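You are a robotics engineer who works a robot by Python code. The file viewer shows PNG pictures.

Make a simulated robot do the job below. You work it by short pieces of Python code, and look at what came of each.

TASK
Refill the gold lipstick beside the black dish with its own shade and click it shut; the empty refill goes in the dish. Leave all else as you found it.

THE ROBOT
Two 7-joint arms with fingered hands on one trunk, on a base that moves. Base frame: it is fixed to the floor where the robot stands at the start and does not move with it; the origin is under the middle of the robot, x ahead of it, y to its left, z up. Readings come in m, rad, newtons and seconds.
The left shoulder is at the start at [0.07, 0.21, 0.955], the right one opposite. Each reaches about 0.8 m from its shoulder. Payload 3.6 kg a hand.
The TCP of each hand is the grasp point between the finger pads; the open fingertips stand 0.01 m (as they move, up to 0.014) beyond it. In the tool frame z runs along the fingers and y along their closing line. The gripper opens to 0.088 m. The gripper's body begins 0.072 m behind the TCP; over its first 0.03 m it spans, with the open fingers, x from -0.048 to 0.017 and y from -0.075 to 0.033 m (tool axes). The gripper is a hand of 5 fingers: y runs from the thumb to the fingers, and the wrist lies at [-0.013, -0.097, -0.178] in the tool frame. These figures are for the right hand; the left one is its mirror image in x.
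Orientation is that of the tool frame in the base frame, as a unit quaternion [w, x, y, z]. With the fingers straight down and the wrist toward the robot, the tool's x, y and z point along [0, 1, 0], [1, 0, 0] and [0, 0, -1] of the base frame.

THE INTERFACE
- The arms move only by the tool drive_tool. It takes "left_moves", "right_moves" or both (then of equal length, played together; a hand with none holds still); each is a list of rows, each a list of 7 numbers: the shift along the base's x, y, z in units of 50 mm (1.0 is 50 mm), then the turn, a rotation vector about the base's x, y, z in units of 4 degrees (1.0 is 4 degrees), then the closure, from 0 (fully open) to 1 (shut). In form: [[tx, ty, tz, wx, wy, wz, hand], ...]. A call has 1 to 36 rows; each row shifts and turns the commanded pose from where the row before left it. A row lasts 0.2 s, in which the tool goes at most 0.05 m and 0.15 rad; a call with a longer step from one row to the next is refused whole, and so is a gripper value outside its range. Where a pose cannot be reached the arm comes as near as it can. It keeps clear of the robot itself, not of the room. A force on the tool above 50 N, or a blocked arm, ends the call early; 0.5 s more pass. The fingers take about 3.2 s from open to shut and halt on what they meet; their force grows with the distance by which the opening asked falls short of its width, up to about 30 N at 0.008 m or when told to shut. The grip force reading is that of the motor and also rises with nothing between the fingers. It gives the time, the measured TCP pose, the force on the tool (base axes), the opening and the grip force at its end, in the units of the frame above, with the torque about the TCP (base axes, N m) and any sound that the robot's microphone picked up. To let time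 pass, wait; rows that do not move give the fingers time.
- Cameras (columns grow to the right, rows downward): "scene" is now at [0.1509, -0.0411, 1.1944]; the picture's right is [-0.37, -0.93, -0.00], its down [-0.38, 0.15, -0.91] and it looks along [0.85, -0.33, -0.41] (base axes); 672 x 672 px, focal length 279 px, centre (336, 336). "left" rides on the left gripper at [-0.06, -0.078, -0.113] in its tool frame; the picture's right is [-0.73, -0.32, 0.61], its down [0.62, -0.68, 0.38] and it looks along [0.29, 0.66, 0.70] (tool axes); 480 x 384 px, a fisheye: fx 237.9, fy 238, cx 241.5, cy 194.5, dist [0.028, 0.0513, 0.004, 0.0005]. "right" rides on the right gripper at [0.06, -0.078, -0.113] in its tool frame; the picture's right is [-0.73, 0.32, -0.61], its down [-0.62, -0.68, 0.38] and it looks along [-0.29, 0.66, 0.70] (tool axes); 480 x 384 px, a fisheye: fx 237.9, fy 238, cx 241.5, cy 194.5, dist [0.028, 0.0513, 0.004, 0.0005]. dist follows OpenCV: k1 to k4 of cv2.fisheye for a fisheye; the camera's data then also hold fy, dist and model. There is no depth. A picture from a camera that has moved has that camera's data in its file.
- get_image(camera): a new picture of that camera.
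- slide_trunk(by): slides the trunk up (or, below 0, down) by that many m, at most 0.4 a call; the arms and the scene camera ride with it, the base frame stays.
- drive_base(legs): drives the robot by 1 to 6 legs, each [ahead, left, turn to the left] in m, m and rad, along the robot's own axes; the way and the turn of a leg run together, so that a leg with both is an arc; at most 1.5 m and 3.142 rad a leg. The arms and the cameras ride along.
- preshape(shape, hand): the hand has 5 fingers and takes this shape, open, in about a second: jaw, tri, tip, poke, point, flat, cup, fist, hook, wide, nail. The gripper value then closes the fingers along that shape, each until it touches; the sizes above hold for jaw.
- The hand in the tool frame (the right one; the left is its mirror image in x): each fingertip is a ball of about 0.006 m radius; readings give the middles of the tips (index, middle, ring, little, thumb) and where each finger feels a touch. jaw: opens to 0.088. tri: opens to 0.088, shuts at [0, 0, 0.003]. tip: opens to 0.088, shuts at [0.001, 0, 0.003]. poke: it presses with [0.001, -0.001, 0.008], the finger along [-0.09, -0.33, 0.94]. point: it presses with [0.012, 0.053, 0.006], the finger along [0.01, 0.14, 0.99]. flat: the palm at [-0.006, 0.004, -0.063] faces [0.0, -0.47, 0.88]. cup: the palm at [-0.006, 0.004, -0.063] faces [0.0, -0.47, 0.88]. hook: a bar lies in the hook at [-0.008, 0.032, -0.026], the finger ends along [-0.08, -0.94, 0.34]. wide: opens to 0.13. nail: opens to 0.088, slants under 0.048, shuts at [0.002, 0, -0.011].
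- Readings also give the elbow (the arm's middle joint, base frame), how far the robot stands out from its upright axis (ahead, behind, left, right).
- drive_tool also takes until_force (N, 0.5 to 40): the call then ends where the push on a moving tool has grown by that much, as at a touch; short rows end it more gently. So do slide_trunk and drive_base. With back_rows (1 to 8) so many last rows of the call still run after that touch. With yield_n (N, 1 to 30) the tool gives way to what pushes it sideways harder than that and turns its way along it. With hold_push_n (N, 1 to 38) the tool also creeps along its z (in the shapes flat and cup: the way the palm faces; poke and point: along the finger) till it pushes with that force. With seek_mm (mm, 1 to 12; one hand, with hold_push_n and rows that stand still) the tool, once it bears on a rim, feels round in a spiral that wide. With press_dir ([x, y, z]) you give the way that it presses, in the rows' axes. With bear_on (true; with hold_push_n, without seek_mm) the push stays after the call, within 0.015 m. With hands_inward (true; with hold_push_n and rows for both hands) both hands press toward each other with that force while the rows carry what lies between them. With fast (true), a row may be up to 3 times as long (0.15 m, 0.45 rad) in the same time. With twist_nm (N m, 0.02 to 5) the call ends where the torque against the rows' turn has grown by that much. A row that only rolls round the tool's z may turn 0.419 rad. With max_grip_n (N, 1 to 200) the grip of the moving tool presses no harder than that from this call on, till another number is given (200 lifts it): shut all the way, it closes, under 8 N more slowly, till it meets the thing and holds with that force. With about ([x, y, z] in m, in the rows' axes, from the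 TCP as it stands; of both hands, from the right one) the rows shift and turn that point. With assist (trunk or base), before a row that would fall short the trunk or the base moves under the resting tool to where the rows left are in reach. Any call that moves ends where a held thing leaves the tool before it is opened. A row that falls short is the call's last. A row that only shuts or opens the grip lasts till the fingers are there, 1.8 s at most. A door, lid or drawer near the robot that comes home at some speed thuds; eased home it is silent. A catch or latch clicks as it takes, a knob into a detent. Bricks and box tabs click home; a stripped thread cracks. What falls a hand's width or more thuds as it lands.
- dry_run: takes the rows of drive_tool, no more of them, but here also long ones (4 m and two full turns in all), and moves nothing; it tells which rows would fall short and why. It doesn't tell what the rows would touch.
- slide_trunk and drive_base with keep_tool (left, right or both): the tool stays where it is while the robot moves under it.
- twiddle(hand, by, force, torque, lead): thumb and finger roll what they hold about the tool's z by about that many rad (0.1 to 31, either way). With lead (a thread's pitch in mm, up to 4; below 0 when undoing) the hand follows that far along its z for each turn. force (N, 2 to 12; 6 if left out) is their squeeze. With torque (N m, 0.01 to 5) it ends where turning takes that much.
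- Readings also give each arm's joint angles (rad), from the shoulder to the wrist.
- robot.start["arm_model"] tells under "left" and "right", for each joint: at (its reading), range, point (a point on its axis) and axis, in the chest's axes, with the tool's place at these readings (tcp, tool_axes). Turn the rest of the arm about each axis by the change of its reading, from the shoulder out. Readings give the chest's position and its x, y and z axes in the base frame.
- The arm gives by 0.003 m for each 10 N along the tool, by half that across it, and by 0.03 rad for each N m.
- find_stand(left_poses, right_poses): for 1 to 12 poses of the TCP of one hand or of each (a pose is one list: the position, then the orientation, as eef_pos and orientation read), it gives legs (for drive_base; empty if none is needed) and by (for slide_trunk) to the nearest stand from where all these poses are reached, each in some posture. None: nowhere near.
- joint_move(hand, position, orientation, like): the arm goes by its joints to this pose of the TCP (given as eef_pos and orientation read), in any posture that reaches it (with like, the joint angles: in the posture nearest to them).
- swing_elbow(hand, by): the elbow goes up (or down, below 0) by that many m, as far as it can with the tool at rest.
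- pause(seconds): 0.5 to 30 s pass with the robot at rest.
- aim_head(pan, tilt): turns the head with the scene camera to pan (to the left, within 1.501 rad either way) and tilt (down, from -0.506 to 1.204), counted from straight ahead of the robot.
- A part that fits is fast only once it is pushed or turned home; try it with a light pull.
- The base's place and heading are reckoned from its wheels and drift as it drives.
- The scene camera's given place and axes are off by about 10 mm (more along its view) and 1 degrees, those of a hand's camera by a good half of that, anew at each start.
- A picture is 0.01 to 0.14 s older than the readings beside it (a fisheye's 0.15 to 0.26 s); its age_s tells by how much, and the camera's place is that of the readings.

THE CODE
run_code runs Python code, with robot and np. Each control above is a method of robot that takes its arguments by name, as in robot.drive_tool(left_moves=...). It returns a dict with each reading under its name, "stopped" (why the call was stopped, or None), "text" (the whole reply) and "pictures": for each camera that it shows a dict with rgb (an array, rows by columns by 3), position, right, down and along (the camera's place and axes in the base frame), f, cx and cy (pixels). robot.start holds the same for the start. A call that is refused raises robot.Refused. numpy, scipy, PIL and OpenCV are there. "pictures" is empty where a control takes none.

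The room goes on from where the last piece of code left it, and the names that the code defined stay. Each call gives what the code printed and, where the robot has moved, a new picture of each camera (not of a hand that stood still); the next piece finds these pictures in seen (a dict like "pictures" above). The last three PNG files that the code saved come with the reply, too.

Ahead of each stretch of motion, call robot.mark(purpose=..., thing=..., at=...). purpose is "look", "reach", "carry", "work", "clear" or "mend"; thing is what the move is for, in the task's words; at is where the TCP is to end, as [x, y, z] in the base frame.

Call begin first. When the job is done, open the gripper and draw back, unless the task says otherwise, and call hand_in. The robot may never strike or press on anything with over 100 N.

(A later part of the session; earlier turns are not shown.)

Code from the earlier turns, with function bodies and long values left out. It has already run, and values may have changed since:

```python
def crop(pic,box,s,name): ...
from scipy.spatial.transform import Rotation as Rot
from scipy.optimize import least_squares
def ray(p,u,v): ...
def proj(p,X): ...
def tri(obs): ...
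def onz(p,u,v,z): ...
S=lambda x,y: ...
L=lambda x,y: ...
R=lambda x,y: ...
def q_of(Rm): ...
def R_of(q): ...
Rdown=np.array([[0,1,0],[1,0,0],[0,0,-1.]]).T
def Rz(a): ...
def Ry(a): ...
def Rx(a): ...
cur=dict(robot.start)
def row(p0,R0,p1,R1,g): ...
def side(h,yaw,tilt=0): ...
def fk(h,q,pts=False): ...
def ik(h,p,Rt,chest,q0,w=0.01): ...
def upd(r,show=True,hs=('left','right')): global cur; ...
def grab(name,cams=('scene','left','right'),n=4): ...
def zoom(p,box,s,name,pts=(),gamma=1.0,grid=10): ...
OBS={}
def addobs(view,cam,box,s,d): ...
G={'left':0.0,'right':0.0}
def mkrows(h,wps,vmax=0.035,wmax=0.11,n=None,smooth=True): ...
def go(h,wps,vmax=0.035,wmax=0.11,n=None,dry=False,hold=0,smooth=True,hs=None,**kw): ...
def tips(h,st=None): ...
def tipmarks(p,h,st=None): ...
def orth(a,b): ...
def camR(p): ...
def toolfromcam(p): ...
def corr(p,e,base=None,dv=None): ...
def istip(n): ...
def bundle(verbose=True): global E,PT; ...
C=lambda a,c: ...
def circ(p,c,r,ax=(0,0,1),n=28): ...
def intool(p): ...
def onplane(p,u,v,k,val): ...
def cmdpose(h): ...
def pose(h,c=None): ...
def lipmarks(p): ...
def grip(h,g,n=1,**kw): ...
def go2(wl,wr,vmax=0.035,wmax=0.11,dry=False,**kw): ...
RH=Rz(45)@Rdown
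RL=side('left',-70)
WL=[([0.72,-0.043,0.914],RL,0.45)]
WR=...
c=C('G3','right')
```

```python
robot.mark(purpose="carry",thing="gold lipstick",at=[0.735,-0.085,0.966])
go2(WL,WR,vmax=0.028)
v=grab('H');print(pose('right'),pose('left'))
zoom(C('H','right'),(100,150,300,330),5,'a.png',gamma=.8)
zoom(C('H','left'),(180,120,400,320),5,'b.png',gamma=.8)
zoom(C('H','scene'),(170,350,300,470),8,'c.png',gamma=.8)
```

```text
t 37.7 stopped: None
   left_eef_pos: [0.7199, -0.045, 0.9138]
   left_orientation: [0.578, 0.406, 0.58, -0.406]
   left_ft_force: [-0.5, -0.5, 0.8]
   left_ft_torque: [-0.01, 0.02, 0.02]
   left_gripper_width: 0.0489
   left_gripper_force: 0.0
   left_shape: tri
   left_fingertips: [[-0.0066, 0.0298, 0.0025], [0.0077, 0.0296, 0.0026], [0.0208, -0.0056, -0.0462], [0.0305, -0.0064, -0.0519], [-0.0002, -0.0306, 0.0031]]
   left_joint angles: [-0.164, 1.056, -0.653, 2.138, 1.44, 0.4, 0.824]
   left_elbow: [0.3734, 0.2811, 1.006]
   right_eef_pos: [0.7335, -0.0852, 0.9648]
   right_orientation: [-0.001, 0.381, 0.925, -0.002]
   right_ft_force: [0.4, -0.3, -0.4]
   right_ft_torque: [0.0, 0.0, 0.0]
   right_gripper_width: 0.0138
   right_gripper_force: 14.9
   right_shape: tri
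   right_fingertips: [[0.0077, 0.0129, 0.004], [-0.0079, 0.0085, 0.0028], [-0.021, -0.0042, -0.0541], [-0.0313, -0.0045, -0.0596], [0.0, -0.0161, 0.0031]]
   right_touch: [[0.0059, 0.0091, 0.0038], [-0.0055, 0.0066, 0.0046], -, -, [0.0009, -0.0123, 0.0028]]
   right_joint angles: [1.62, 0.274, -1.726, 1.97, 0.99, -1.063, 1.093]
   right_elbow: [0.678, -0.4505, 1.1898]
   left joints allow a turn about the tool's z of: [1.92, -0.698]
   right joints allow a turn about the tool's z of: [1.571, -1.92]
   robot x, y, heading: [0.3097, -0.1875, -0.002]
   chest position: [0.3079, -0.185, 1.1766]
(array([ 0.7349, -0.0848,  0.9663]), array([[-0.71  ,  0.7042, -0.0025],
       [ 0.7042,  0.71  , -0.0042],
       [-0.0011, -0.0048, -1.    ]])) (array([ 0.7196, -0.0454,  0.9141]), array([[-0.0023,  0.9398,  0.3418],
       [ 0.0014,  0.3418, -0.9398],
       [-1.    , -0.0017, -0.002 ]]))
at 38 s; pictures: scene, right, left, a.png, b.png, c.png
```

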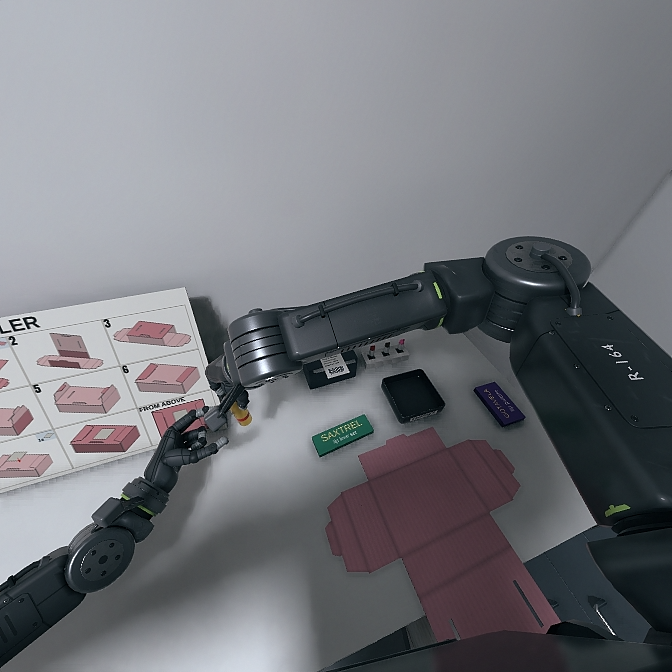

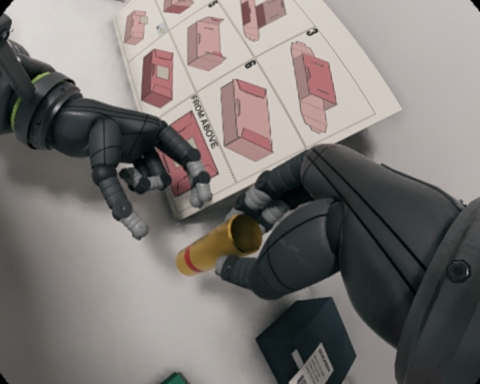

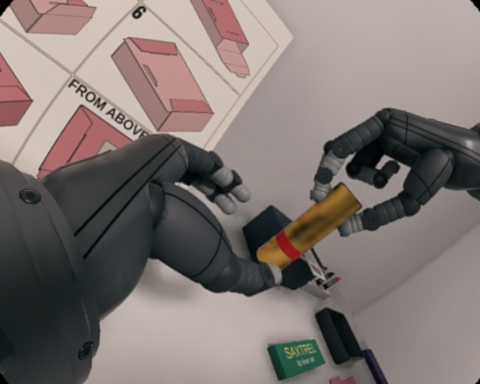

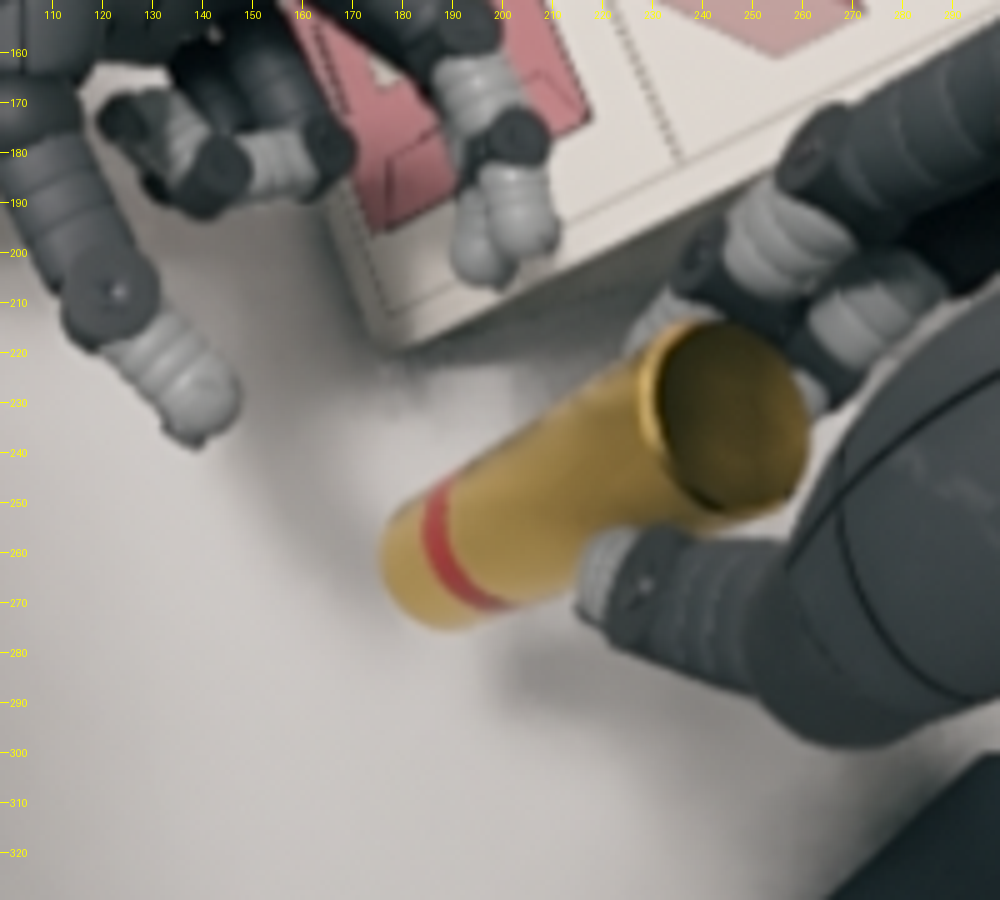

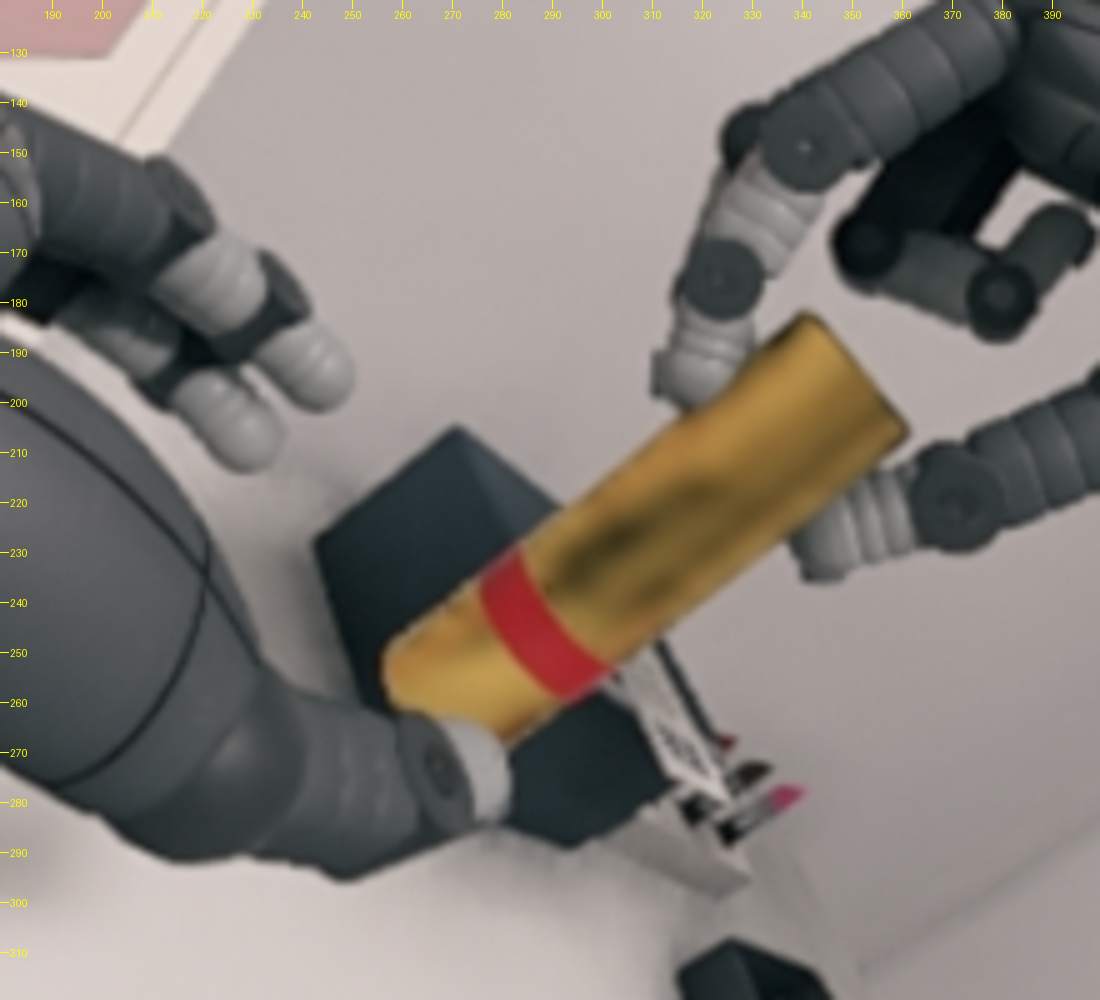

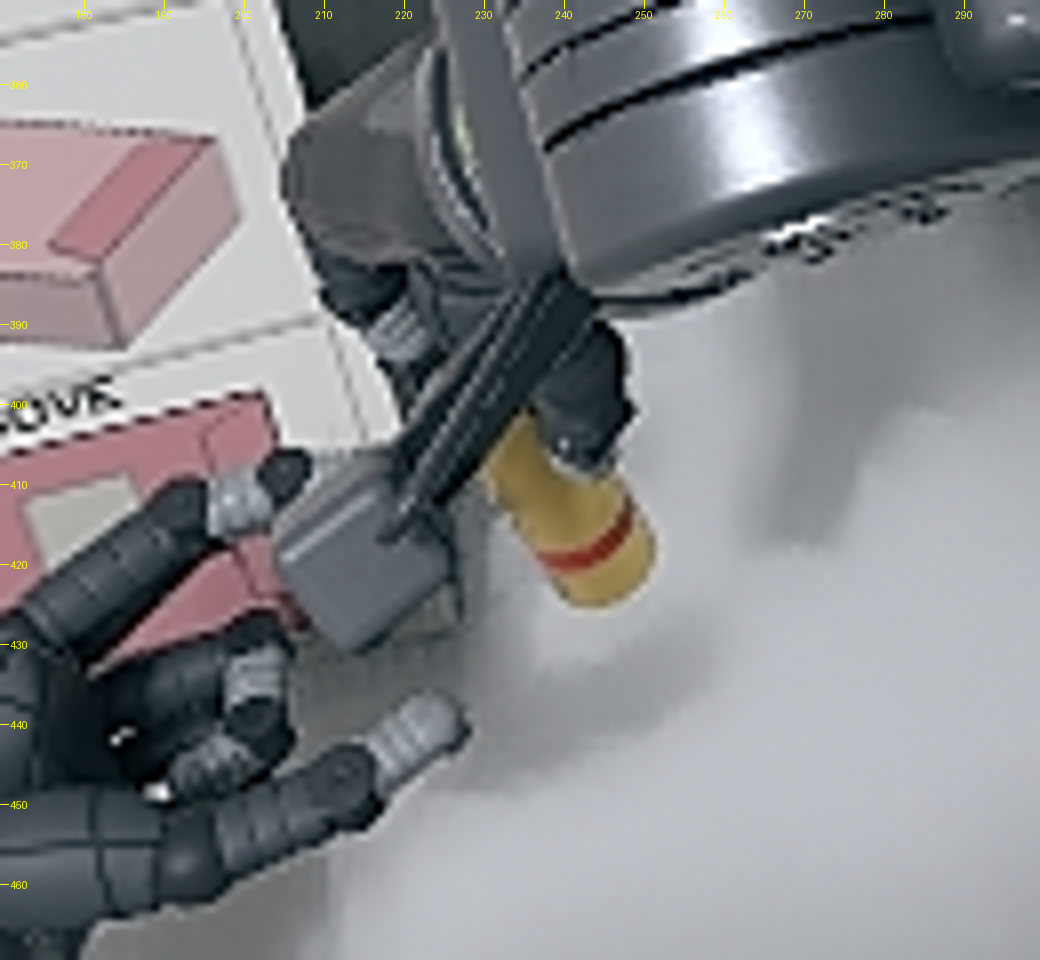

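```python
addobs('H','right',(100,150),5,dict(L0=(526,227),L1=(484,254),L4=(200,396),topH=(726,417),botH=(440,563)))
addobs('H','left',(180,120),5,dict(L0=(318,373),L1=(246,434),L4=(462,772),R0=(700,372),R4=(830,533),box1=(457,424),topH=(857,373)))
addobs('H','scene',(170,350),8,dict(L4=(437,726),botH=(603,556)))
bundle(False)
def px(box,s,L):return [(box[0]+x/s-.5,box[1]+y/s-.5) for x,y in L]
def fitcyl(items,x0,free={},fixed={},prior=None):
    """items: (pic,kind,rname,hname,pixels); kind 'side' or 'ring'. pose: point at h=0 and tilt"""
    fn=list(free)
    def un(x):
        ax=np.array([x[3],x[4],1.]);return x[:3],ax/np.linalg.norm(ax),{**fixed,**dict(zip(fn,x[5:]))}
    def res(x):
        c,ax,D=un(x);out=[]
        for p,kind,rn,hn,pts in items:
            if kind=='ring':
                cc=np.array(circ(p,c+ax*D[hn],D[rn],ax,48));A=cc;Bq=np.roll(cc,-1,0)
            for u,v in pts:
                if kind=='side':
                    o,d=ray(p,u,v);n=np.cross(d,ax);n/=np.linalg.norm(n)
                    out.append((abs((c-o)@n)-D[rn])*p['f']/np.linalg.norm(c-o))
                else:
                    q=np.array([u,v]);t=np.clip(((q-A)*(Bq-A)).sum(1)/((Bq-A)**2).sum(1),0,1);dd=A+t[:,None]*(Bq-A)-q;i=np.argmin((dd**2).sum(1))
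                    e=Bq[i]-A[i];out.append(np.linalg.norm(dd[i])*np.sign(e[0]*dd[i][1]-e[1]*dd[i][0]))
        if prior: out+=list(prior(c,ax,D))
        return np.array(out)
    s=least_squares(res,np.r_[x0,0,0,[free[k] for k in fn]],x_scale=np.r_[[.001]*3,.02,.02,[.001]*len(fn)],loss='soft_l1',f_scale=.7)
    c,ax,D=un(s.x);print('c',c,'ax',ax,{k:round(float(D[k]),4) for k in fn},'rms',np.sqrt(np.mean(s.fun**2)).round(2));return c,ax,D
hr,hl=C('H','right'),C('H','left');a=lambda L:px((100,150),5,L);b=lambda L:px((180,120),5,L)
c0,ax,D=fitcyl([(hr,'side','r',0,a([(620,362),(540,416),(470,462),(520,604),(560,588),(760,514)])),(hr,'ring','r','h0',a([(378,560),(400,612),(445,631)])),
 (hr,'ring','r','hb1',a([(421,530),(440,585),(480,610)])),(hr,'ring','r','hb2',a([(446,520),(463,572),(500,598)])),(hr,'ring','rt','ht',a([(715,321),(775,350),(810,430),(795,485)])),
 (hl,'side','r',0,b([(770,338),(660,425),(560,508),(440,612),(860,477),(740,572),(640,645),(540,722)])),(hl,'ring','r','h0',b([(381,665),(390,700)])),
 (hl,'ring','r','hb1',b([(478,600),(508,657),(555,697)])),(hl,'ring','r','hb2',b([(525,555),(555,616),(600,660)])),(hl,'ring','rt','ht',b([(822,319),(865,366),(905,422)]))],
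 [0.735,-0.085,0.90],free=dict(r=.0113,hb1=.017,hb2=.025,ht=.081),fixed=dict(h0=0,rt=.011))
pl,Rl=pose('left');pr,Rr=pose('right')
print('in left tool',Rl.T@(c0+ax*.013-pl),Rl.T@ax,'in right tool',Rr.T@(c0+ax*.065-pr),Rr.T@ax)
zoom(hl,(250,205,340,280),12,'a.png')
```

```text
scene [ 0.0027 -0.0022  0.0122  0.0105  0.0167 -0.005 ] sd [0.0028 0.0023 0.0015 0.0033 0.0039 0.0025]
left [-0.0054  0.0029 -0.0002 -0.0079  0.0068  0.0016] sd [0.0006 0.0005 0.001  0.0017 0.0021 0.0024]
right [ 0.0037 -0.0025  0.0046 -0.0051 -0.005  -0.0021] sd [0.0004 0.0004 0.0008 0.0014 0.002  0.0016]
base [-0.0068  0.0051 -0.0046] cost 81.30322908712711 367
  res A scene L0 [0.7748 1.0119]
  res A scene L1 [-0.3058 -1.0782]
  res A right R1 [-0.5423 -1.5023]
  res A right R4 [ 0.7642 -1.0499]
  res A left L0 [0.2492 1.1228]
  res A left L4 [-0.7473 -0.683 ]
  res B right R1 [ 1.0043 -0.0393]
  res B right R4 [0.7336 0.7495]
  res B right rk2 [ 0.5705 -0.8519]
  res C right R0 [-0.4227 -1.2183]
  res C right R4 [0.1516 1.64  ]
  res D right R0 [-0.5618 -1.1898]
  res D right R1 [1.2656 0.8985]
  res D right R4 [0.1624 1.6694]
  res H right L0 [-2.2221  0.6142]
  res H right L1 [-1.7453  1.4194]
  res H right L4 [-0.7239  1.2992]
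  res H left L4 [-1.5251  0.7174]
  res H left R4 [ 0.3017 -1.4509]
  res H scene L4 [-0.2098 -1.0637]
c [ 0.7331 -0.0864  0.8975] ax [-0.0257  0.0543  0.9982] {'r': 0.0111, 'hb1': 0.0193, 'hb2': 0.0287, 'ht': 0.0833} rms 0.91
in left tool [ 0.0036 -0.0014  0.0424] [-0.9981 -0.0073 -0.0618] in right tool [ 0.0039 -0.0011  0.004 ] [ 0.0553  0.0156 -0.9983]
at 38 s; pictures: a.png
```

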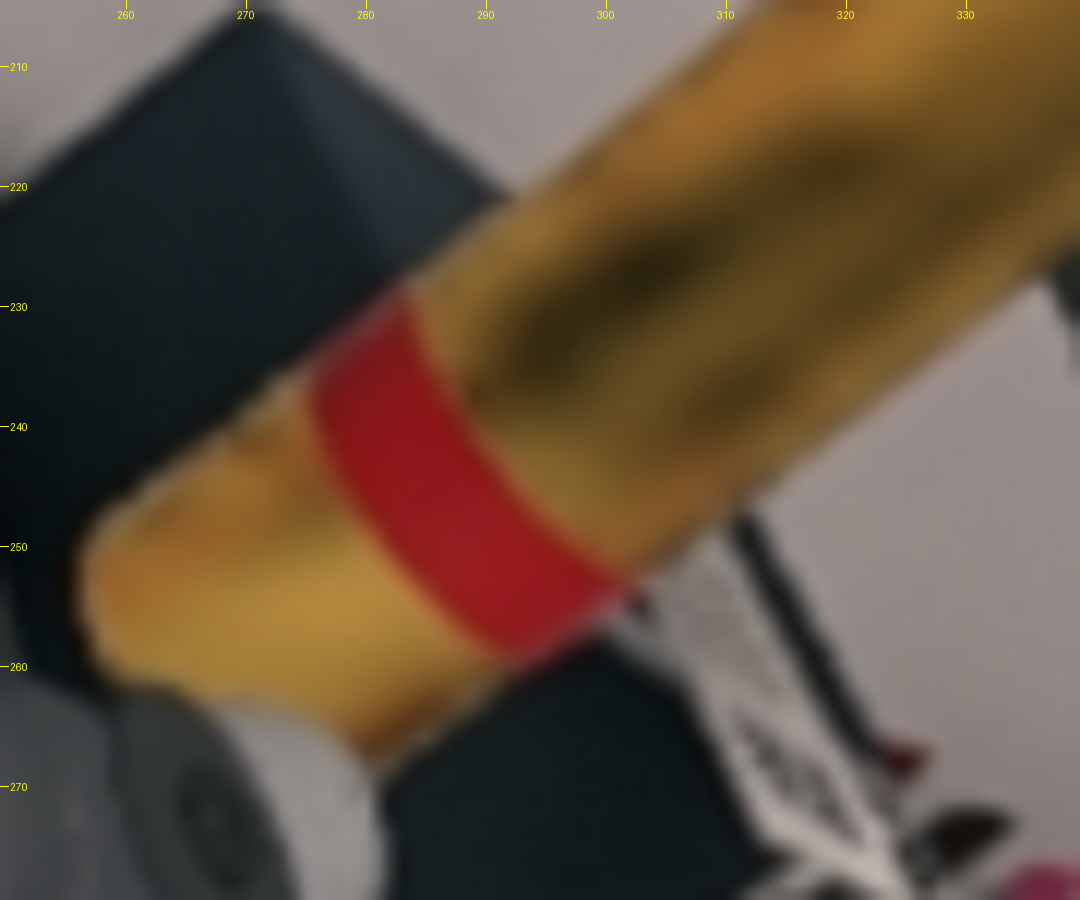

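```python
def fitcyl(items,x0,free={},fixed={},prior=None,sdv=0.001,show=True):
    fn=list(free)
    def un(x):
        ax=np.array([x[3],x[4],1.]);return x[:3],ax/np.linalg.norm(ax),{**fixed,**dict(zip(fn,x[8:])),'dv':x[5:8]}
    def res(x):
        c,ax,D=un(x);out=[]
        for p,kind,rn,hn,pts in items:
            if p['cam']=='right':p=dict(p,position=p['position']+D['dv'])
            if kind=='pt':
                out+=list((proj(p,rn)-pts[0])*hn);continue
            if kind=='axis':
                out+=list(proj(p,c+ax*D[hn])-pts[0]);continue
            if kind=='ring':
                cc=np.array(circ(p,c+ax*D[hn],D[rn],ax,48));A=cc;Bq=np.roll(cc,-1,0)
            for u,v in pts:
                if kind=='side':
                    o,d=ray(p,u,v);n=np.cross(d,ax);n/=np.linalg.norm(n)
                    out.append((abs((c-o)@n)-D[rn])*p['f']/np.linalg.norm(c-o))
                else:
                    q=np.array([u,v]);t=np.clip(((q-A)*(Bq-A)).sum(1)/((Bq-A)**2).sum(1),0,1);dd=A+t[:,None]*(Bq-A)-q;i=np.argmin((dd**2).sum(1))
                    e=Bq[i]-A[i];out.append(np.linalg.norm(dd[i])*np.sign(e[0]*dd[i][1]-e[1]*dd[i][0]))
        if prior: out+=list(prior(c,ax,D))
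        return np.r_[out,D['dv']/sdv*0.4]
    s=least_squares(res,np.r_[x0,0,0,0,0,0,[free[k] for k in fn]],x_scale=np.r_[[.001]*3,.02,.02,[.001]*(3+len(fn))],loss='soft_l1',f_scale=.7)
    c,ax,D=un(s.x)
    if show:print('c',c,'ax',ax,{k:round(float(D[k]),4) for k in fn},'dv',D['dv'],'rms',np.sqrt(np.mean(s.fun**2)).round(2));print(s.fun.round(1))
    return c,ax,D
Lt=np.array(cur['left_fingertips'])@Rl.T+pl
c0,ax,D=fitcyl([(hr,'side','r',0,a([(620,362),(540,416),(470,462),(520,604),(560,588),(760,514)])),(hr,'ring','rt','h0',a([(378,560),(400,612),(445,631)])),
 (hr,'ring','r','hb1',a([(421,530),(440,585),(480,610)])),(hr,'ring','r','hb2',a([(446,520),(463,572),(500,598)])),(hr,'ring','rt','ht',a([(715,321),(775,350),(810,430),(795,485)])),
 (hl,'side','r',0,b([(770,338),(660,425),(560,508),(440,612),(860,477),(740,572),(640,645),(540,722)])),(hl,'ring','rt','h0',b([(381,665),(390,700)])),
 (hl,'ring','r','hb1',b([(478,600),(508,657),(555,697)])),(hl,'ring','r','hb2',b([(525,555),(555,616),(600,660)])),(hl,'axis','rt','ht',b([(860,370)]))]+
 [(hr,'pt',Lt[i],0.3,[OBS['H','right']['L%d'%i]]) for i in (0,1,4)],
 [0.735,-0.085,0.90],free=dict(r=.0113,hb1=.017,hb2=.025,ht=.081,rt=.011),fixed=dict(h0=0))
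print('in left tool',Rl.T@(c0+ax*.014-pl),Rl.T@ax,'in right tool',Rr.T@(c0+ax*.065-pr-D['dv']),Rr.T@ax)
```

```text
c [ 0.7321 -0.0871  0.8971] ax [-0.0224  0.0569  0.9981] {'r': 0.0115, 'hb1': 0.0198, 'hb2': 0.0291, 'ht': 0.0826, 'rt': 0.0112} dv [-0.0013 -0.0009 -0.0012] rms 0.31
[ 0.1 -0.1 -0.1 -0.6 -0.7  0.1  0.3 -0.1 -0.2  0.1 -0.2 -0.   0.2 -0.4 -0.2  0.3 -0.3 -0.1  0.2 -0.1  0.8  0.7 -0.5  0.1  0.  -0.4  0.2 -0.1  0.1  0.1 -0.1
  0.1  0.3 -0.  -0.1 -0.1 -0.3 -0.5  0.1 -0.3  0.3 -0.   0.3 -0.5 -0.4 -0.5]
in left tool [ 0.003  -0.0026  0.0427] [-0.998  -0.0032 -0.0631] in right tool [ 0.0038 -0.0004  0.0031] [ 0.0548  0.0199 -0.9983]
at 38 s; pictures: none, as the robot has not moved
```

```python
def align(a,b):
    a=np.array(a,float);b=np.array(b,float);v=np.cross(a,b);s=np.linalg.norm(v)
    return Rot.from_rotvec(v/max(s,1e-9)*np.arctan2(s,a@b)).as_matrix()
gp=c0+ax*.0145;dR=align(ax,[0,0,1])
robot.mark(purpose="reach",thing="gold lipstick's case",at=[float(x) for x in gp])
go2([(gp-RL[:,2]*0.0005,RL,0.55)],[(gp+dR@(pr-gp),dR@Rr,None)],vmax=0.009)
v=grab('I');print(pose('right'),pose('left'))
def cyl(p,c,ax,hs=(0,.0198,.029,.0826),r=.0114):return sum([circ(p,c+np.array(ax)*h,r,ax) for h in hs],[])
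cI=gp-[0,0,.0145]
zoom(C('I','right'),(130,180,290,330),6,'a.png',cyl(C('I','right'),cI-D['dv'],[0,0,1]),gamma=.8)
zoom(C('I','left'),(190,130,380,310),6,'b.png',cyl(C('I','left'),cI,[0,0,1]),gamma=.8)
```

```text
t 39.4 stopped: None
   left_eef_pos: [0.7327, -0.0856, 0.9093]
   left_orientation: [0.578, 0.406, 0.58, -0.406]
   left_ft_force: [0.4, 0.2, 0.0]
   left_ft_torque: [-0.05, 0.0, -0.02]
   left_gripper_width: 0.0401
   left_gripper_force: 0.0
   left_shape: tri
   left_fingertips: [[-0.0067, 0.0262, 0.0033], [0.0082, 0.0266, 0.0024], [0.0208, -0.0056, -0.0469], [0.0305, -0.0064, -0.0519], [0.0002, -0.0266, 0.0035]]
   left_joint angles: [-0.117, 0.883, -0.66, 2.121, 1.646, 0.305, 0.515]
   left_elbow: [0.3798, 0.2496, 0.9674]
   right_eef_pos: [0.7358, -0.0889, 0.9627]
   right_orientation: [-0.023, 0.381, 0.924, 0.021]
   right_ft_force: [0.3, 0.4, -0.8]
   right_ft_torque: [-0.01, 0.02, 0.0]
   right_gripper_width: 0.0138
   right_gripper_force: 14.7
   right_shape: tri
   right_fingertips: [[0.0071, 0.0142, 0.0036], [-0.0079, 0.0085, 0.0028], [-0.021, -0.0042, -0.0541], [-0.0313, -0.0045, -0.0596], [0.0, -0.0161, 0.0031]]
   right_touch: [[0.0063, 0.01, 0.0032], [-0.0052, 0.0067, 0.0052], -, -, [0.0005, -0.0121, 0.0035]]
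   right_joint angles: [1.592, 0.318, -1.712, 1.984, 0.976, -1.011, 1.093]
   right_elbow: [0.6726, -0.4651, 1.1782]
   left joints allow a turn about the tool's z of: [0.0, 0.0]
   right joints allow a turn about the tool's z of: [1.745, -2.094]
   robot x, y, heading: [0.3097, -0.1875, -0.002]
   chest position: [0.308, -0.1853, 1.1766]
(array([ 0.7357, -0.0884,  0.9646]), array([[-0.7083,  0.7055, -0.0238],
       [ 0.7036,  0.7083,  0.0576],
       [ 0.0575,  0.024 , -0.9981]])) (array([ 0.7317, -0.0858,  0.9102]), array([[-0.0009,  0.9394,  0.3428],
       [ 0.0015,  0.3428, -0.9394],
       [-1.    , -0.0003, -0.0017]]))
at 39 s; pictures: scene, right, left, a.png, b.png
```

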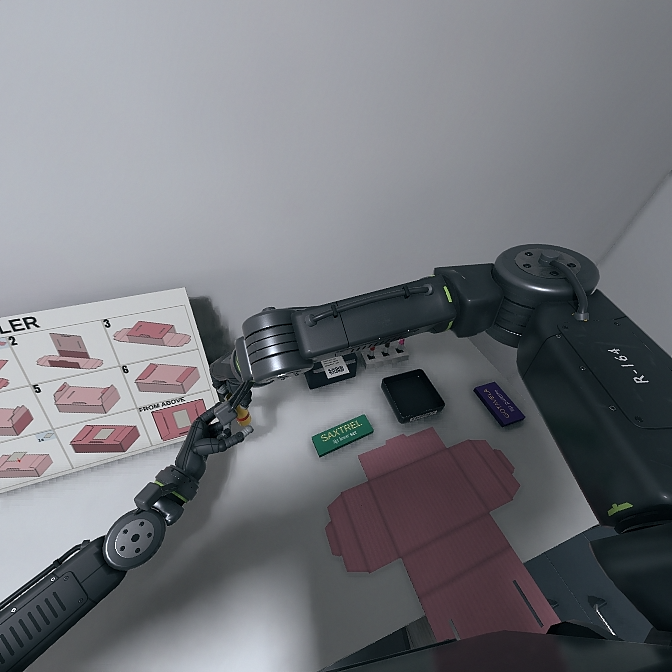

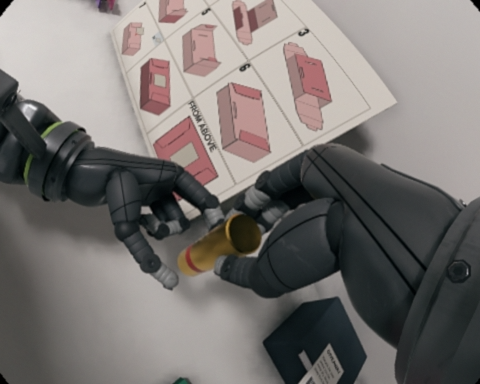

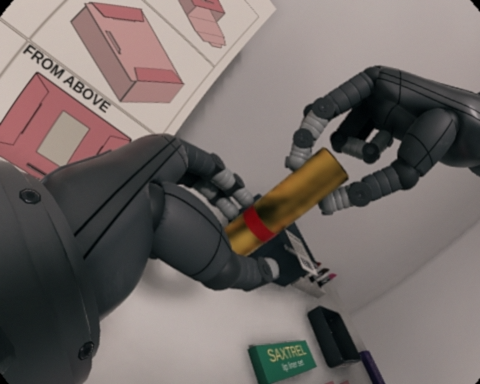

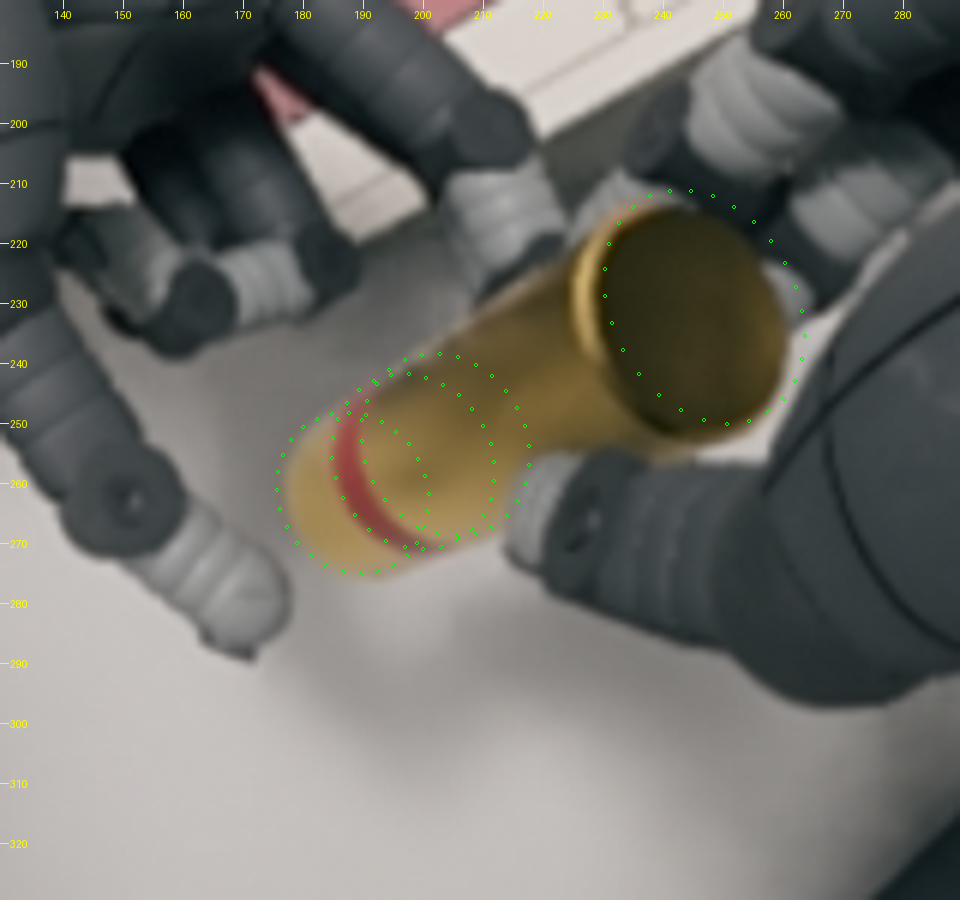

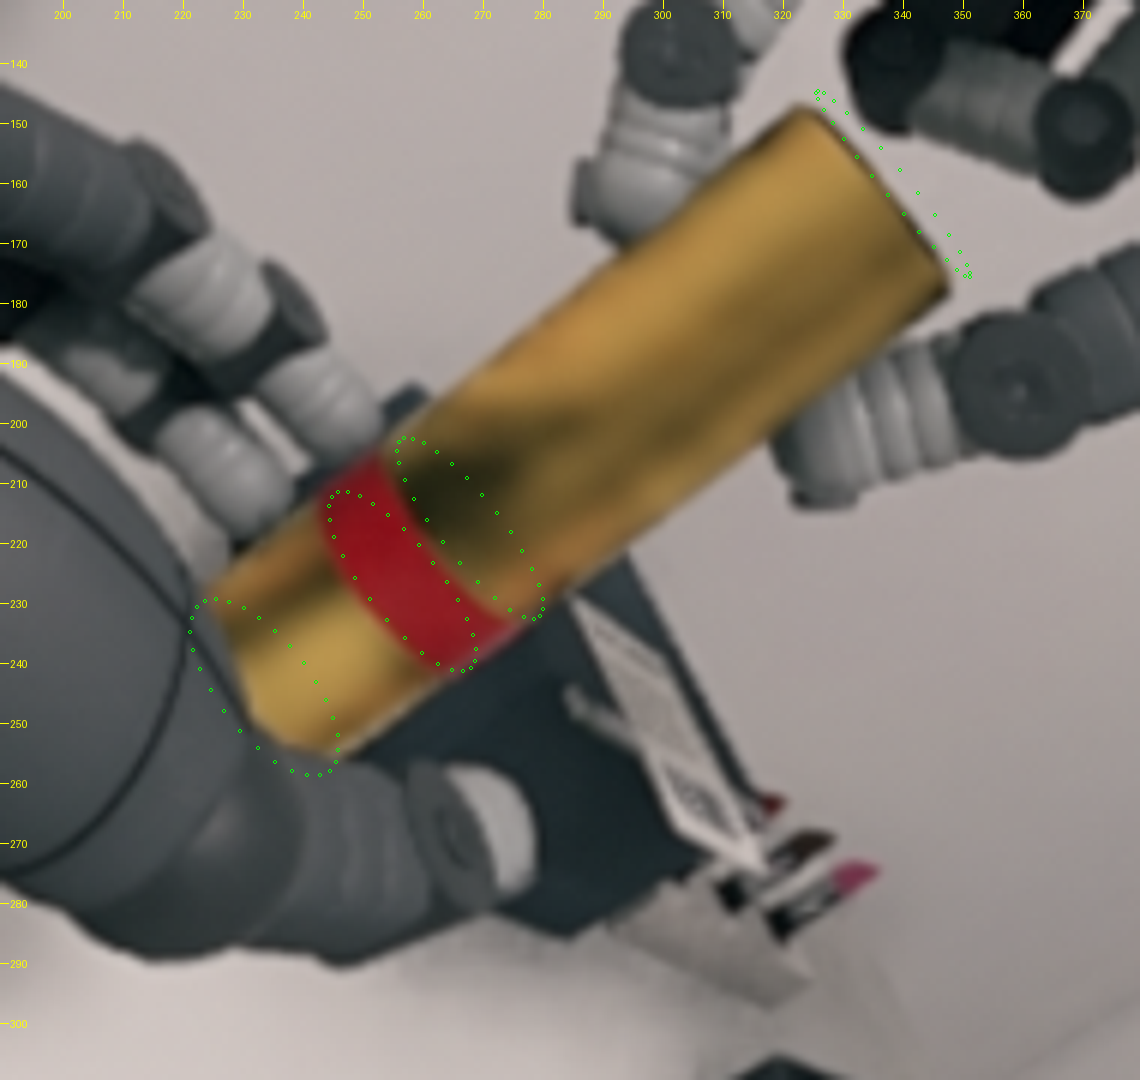

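```python
r=robot.drive_tool(left_moves=[[0,0,0,0,0,0,1]]*5,max_grip_n=18);G['left']=1.;upd(r)
v=grab('J');print(pose('right'),pose('left'))
zoom(C('J','right'),(130,180,290,330),6,'a.png',cyl(C('J','right'),cI-D['dv'],[0,0,1]),gamma=.8)
zoom(C('J','left'),(190,130,380,310),6,'b.png',cyl(C('J','left'),cI,[0,0,1]),gamma=.8)
```

```text
t 41.7 stopped: None
   left_eef_pos: [0.7326, -0.0858, 0.9096]
   left_orientation: [0.581, 0.406, 0.578, -0.405]
   left_ft_force: [1.2, -0.6, 0.4]
   left_mean force: [0.39, -0.11, 0.06]
   left_ft_torque: [0.01, 0.05, -0.01]
   left_gripper_width: 0.0155
   left_gripper_force: 17.9
   left_shape: tri
   left_fingertips: [[-0.007, 0.0144, 0.0043], [0.0074, 0.0151, 0.0027], [0.0211, -0.0053, -0.0521], [0.0299, -0.0057, -0.058], [-0.0004, -0.0148, 0.002]]
   left_touch: [[-0.0071, 0.0109, 0.0023], [0.0074, 0.011, 0.0019], -, -, [-0.0005, -0.0119, 0.0019]]
   left_joint angles: [-0.117, 0.881, -0.66, 2.117, 1.618, 0.307, 0.539]
   left_elbow: [0.3784, 0.2482, 0.968]
   right_eef_pos: [0.7355, -0.089, 0.9628]
   right_orientation: [-0.023, 0.381, 0.924, 0.022]
   right_ft_force: [-0.2, 0.8, -0.7]
   right_mean force: [-0.34, 0.02, -0.69]
   right_ft_torque: [0.01, 0.0, 0.0]
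   right_gripper_width: 0.0148
   right_gripper_force: 15.3
   right_shape: tri
   right_fingertips: [[0.0085, 0.0133, 0.0028], [-0.0079, 0.0085, 0.0028], [-0.021, -0.0042, -0.0541], [-0.0313, -0.0045, -0.0596], [0.0004, -0.0155, 0.0017]]
   right_touch: [[0.0075, 0.0102, 0.0031], [-0.0048, 0.0065, 0.0032], -, -, [0.0014, -0.0122, 0.0019]]
   right_joint angles: [1.592, 0.319, -1.712, 1.986, 0.976, -1.011, 1.094]
   right_elbow: [0.6776, -0.4672, 1.18]
   left joints allow a turn about the tool's z of: [0.0, 0.0]
   robot x, y, heading: [0.3097, -0.1875, -0.002]
   chest position: [0.308, -0.1853, 1.1766]
(array([ 0.7355, -0.0885,  0.9648]), array([[-0.7083,  0.7055, -0.0239],
       [ 0.7035,  0.7083,  0.0585],
       [ 0.0582,  0.0247, -0.998 ]])) (array([ 0.7311, -0.0844,  0.91  ]), array([[ 0.0049,  0.9396,  0.3423],
       [ 0.0007,  0.3423, -0.9396],
       [-1.    ,  0.0048,  0.001 ]]))
at 42 s; pictures: scene, left, a.png, b.png
```

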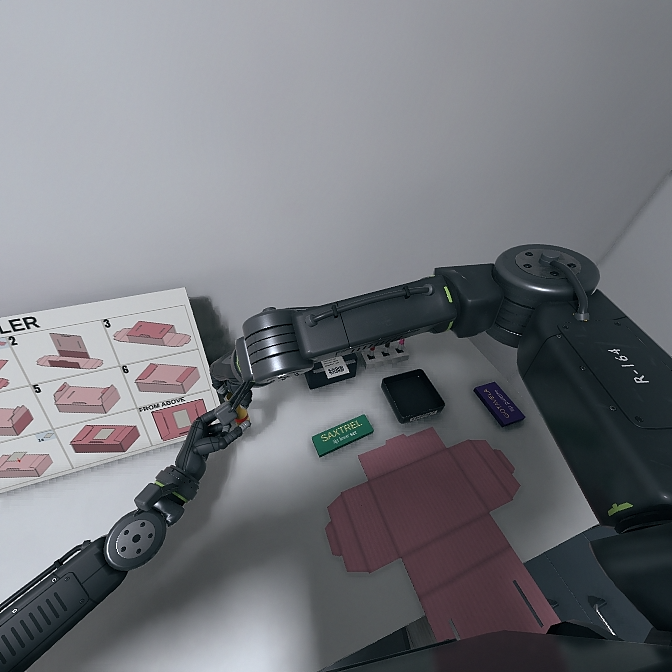

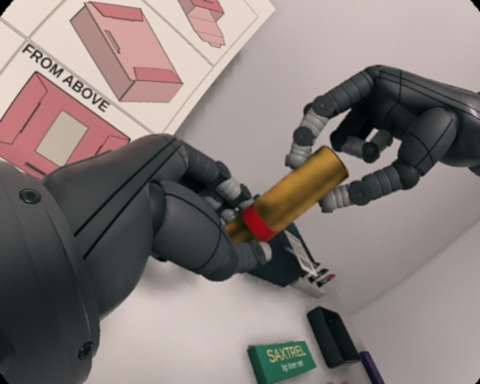

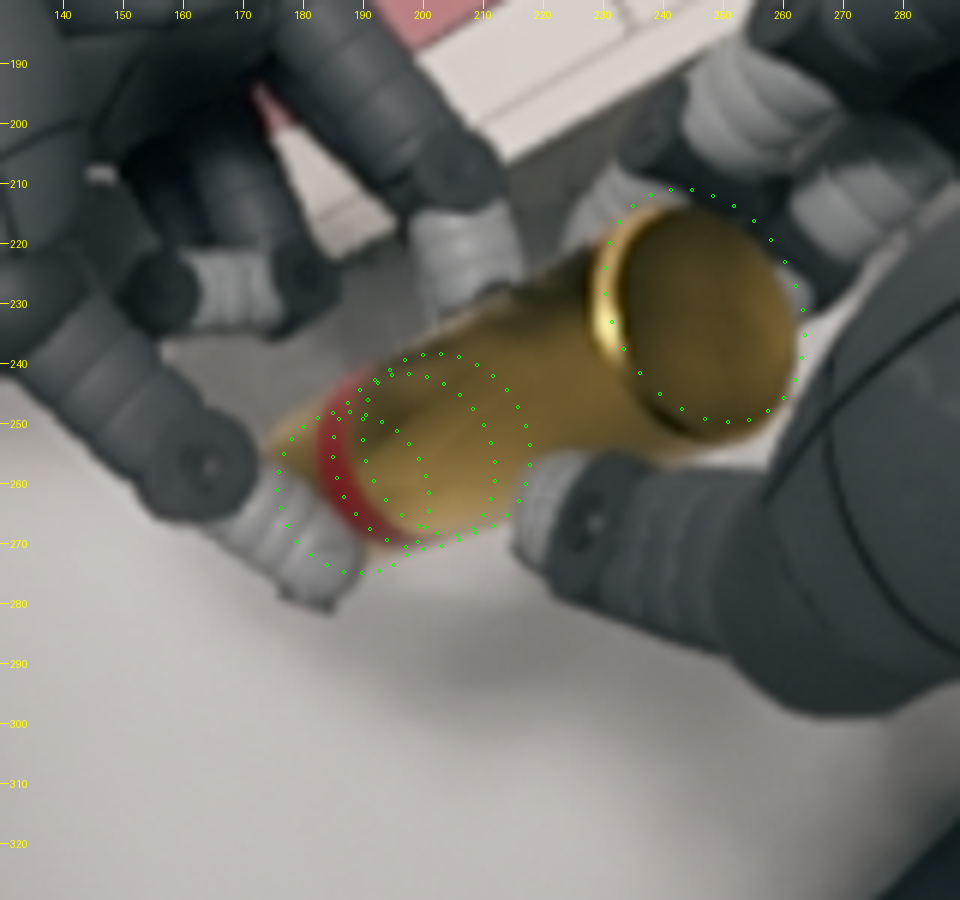

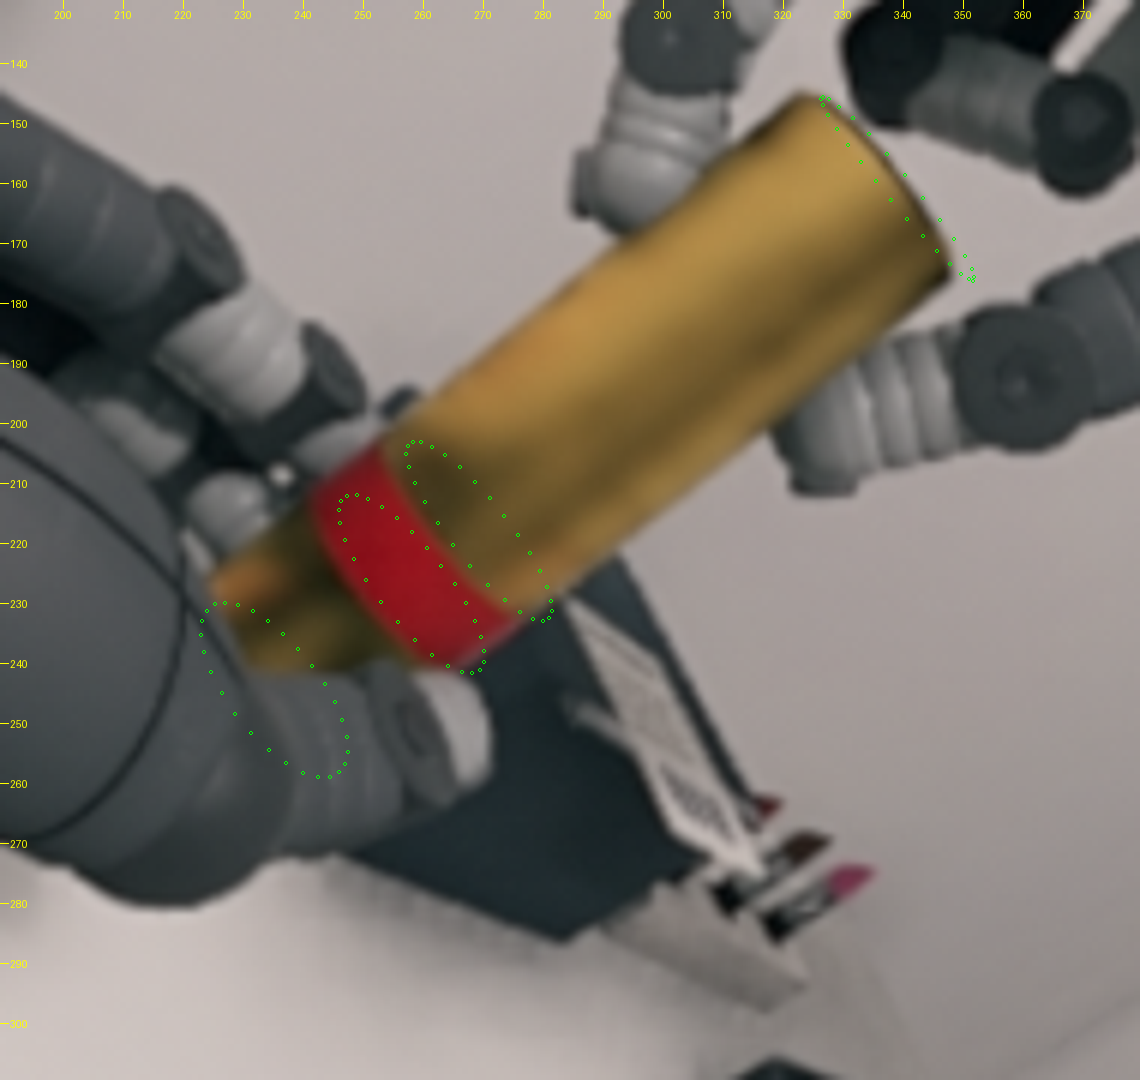

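```python
DIM=dict(r=.0115,rt=.0112,h0=0,hb1=.0195,hb2=.0287,ht=.0815)
jr,jl=C('J','right'),C('J','left');a=lambda L:px((130,180),6,L);b=lambda L:px((190,130),6,L)
c0,ax,D=fitcyl([(jr,'side','r',0,a([(560,258),(420,338),(320,398),(440,538),(490,522),(700,452)])),
 (jr,'ring','r','hb1',a([(316,455),(335,512),(375,545)])),(jr,'ring','r','hb2',a([(343,450),(360,502),(400,535)])),(jr,'ring','rt','ht',a([(690,207),(770,250),(798,335),(775,415)])),
 (jl,'side','r',0,b([(760,122),(600,255),(480,352),(270,535),(910,312),(760,443),(660,523),(560,595)])),
 (jl,'ring','r','hb1',b([(310,520),(355,602),(420,663)])),(jl,'ring','r','hb2',b([(380,460),(430,545),(495,610)])),(jl,'axis','rt','ht',b([(882,183)]))],
 cI,fixed=DIM)
pl,Rl=pose('left');pr,Rr=pose('right');J_R=(pr,Rr);J_L=(pl,Rl);J_c=(c0,ax,D['dv'])
print('in left tool',Rl.T@(c0+ax*.014-pl),Rl.T@ax,'in right tool',Rr.T@(c0+ax*.065-pr-D['dv']),Rr.T@ax)
def step(h,d,n,hold=0,**kw):
    rows=[list(np.array(d,float)/n/0.05)+[0,0,0,G[h]]]*n+[[0,0,0,0,0,0,G[h]]]*hold
    return upd(robot.drive_tool(**{h+'_moves':[[float(x) for x in r] for r in rows]},**kw))
def look(name,br=(130,180,290,330),bl=(190,110,390,300),s=6):
    grab(name);zoom(C(name,'right'),br,s,'a.png',gamma=.8);zoom(C(name,'left'),bl,s,'b.png',gamma=.8);print(pose('right')[0],pose('left')[0])
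if abs(ax[2])>0.99:
    robot.mark(purpose="work",thing="gold lipstick's cap",at=[float(x) for x in pr+ax*0.05])
    step('right',ax*0.018,6,until_force=16)
    look('K')
```

```text
c [ 0.727  -0.081   0.8969] ax [ 0.0432 -0.0288  0.9986] {} dv [-0.0019  0.0032 -0.0024] rms 0.54
[ 0.   0.1 -0.2 -0.5 -0.4 -0.1  0.8  0.4  0.  -0.3 -1.1 -0.9  0.5 -0.9 -0.1 -0.   0.1  0.3  0.7 -0.4 -0.4  0.5  0.5 -0.2 -0.  -0.   0.6 -0.3 -0.4 -0.1 -0.6
 -0.1 -0.8  1.3 -1. ]
in left tool [-0.0009 -0.0023 -0.004 ] [-0.9984  0.0355  0.0429] in right tool [ 0.0043 -0.001   0.0007] [ 0.0072  0.0347 -0.9994]
t 43.3 stopped: None
   left_eef_pos: [0.7325, -0.0858, 0.9096]
   left_orientation: [0.581, 0.406, 0.578, -0.405]
   left_ft_force: [-0.5, 0.2, 0.4]
   left_ft_torque: [0.01, -0.04, 0.03]
   left_gripper_width: 0.0151
   left_gripper_force: 18.1
   left_shape: tri
   left_fingertips: [[-0.007, 0.0144, 0.0043], [0.0074, 0.0151, 0.0027], [0.0211, -0.0041, -0.0537], [0.0313, -0.0044, -0.0583], [-0.0004, -0.0148, 0.002]]
   left_touch: [[-0.0083, 0.0108, 0.0013], [0.0071, 0.0109, 0.0017], -, -, [-0.0004, -0.0124, 0.002]]
   left_joint angles: [-0.117, 0.881, -0.66, 2.117, 1.614, 0.309, 0.541]
   left_elbow: [0.3784, 0.2482, 0.968]
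   right_eef_pos: [0.7366, -0.0887, 0.9837]
   right_orientation: [-0.023, 0.381, 0.924, 0.022]
   right_ft_force: [-0.6, 0.4, -0.4]
   right_ft_torque: [0.02, -0.04, 0.03]
   right_gripper_width: 0.0144
   right_gripper_force: 14.7
   right_shape: tri
   right_fingertips: [[0.0063, 0.013, 0.0038], [-0.0079, 0.0085, 0.0028], [-0.021, -0.0042, -0.0541], [-0.0313, -0.0045, -0.0596], [0.0003, -0.0166, 0.0019]]
   right_touch: [[0.0062, 0.0117, 0.0032], [-0.0052, 0.0066, 0.0034], -, -, [0.0005, -0.012, 0.0018]]
   right_joint angles: [1.637, 0.321, -1.698, 1.991, 1.03, -1.016, 1.084]
   right_elbow: [0.6751, -0.4663, 1.1926]
   right joints allow a turn about the tool's z of: [1.745, -2.094]
   robot x, y, heading: [0.3097, -0.1875, -0.002]
   chest position: [0.308, -0.1852, 1.1768]
   heard: pop
[ 0.7374 -0.0888  0.9839] [ 0.731  -0.0843  0.9101]
at 43 s; pictures: scene, right, a.png, b.png
```

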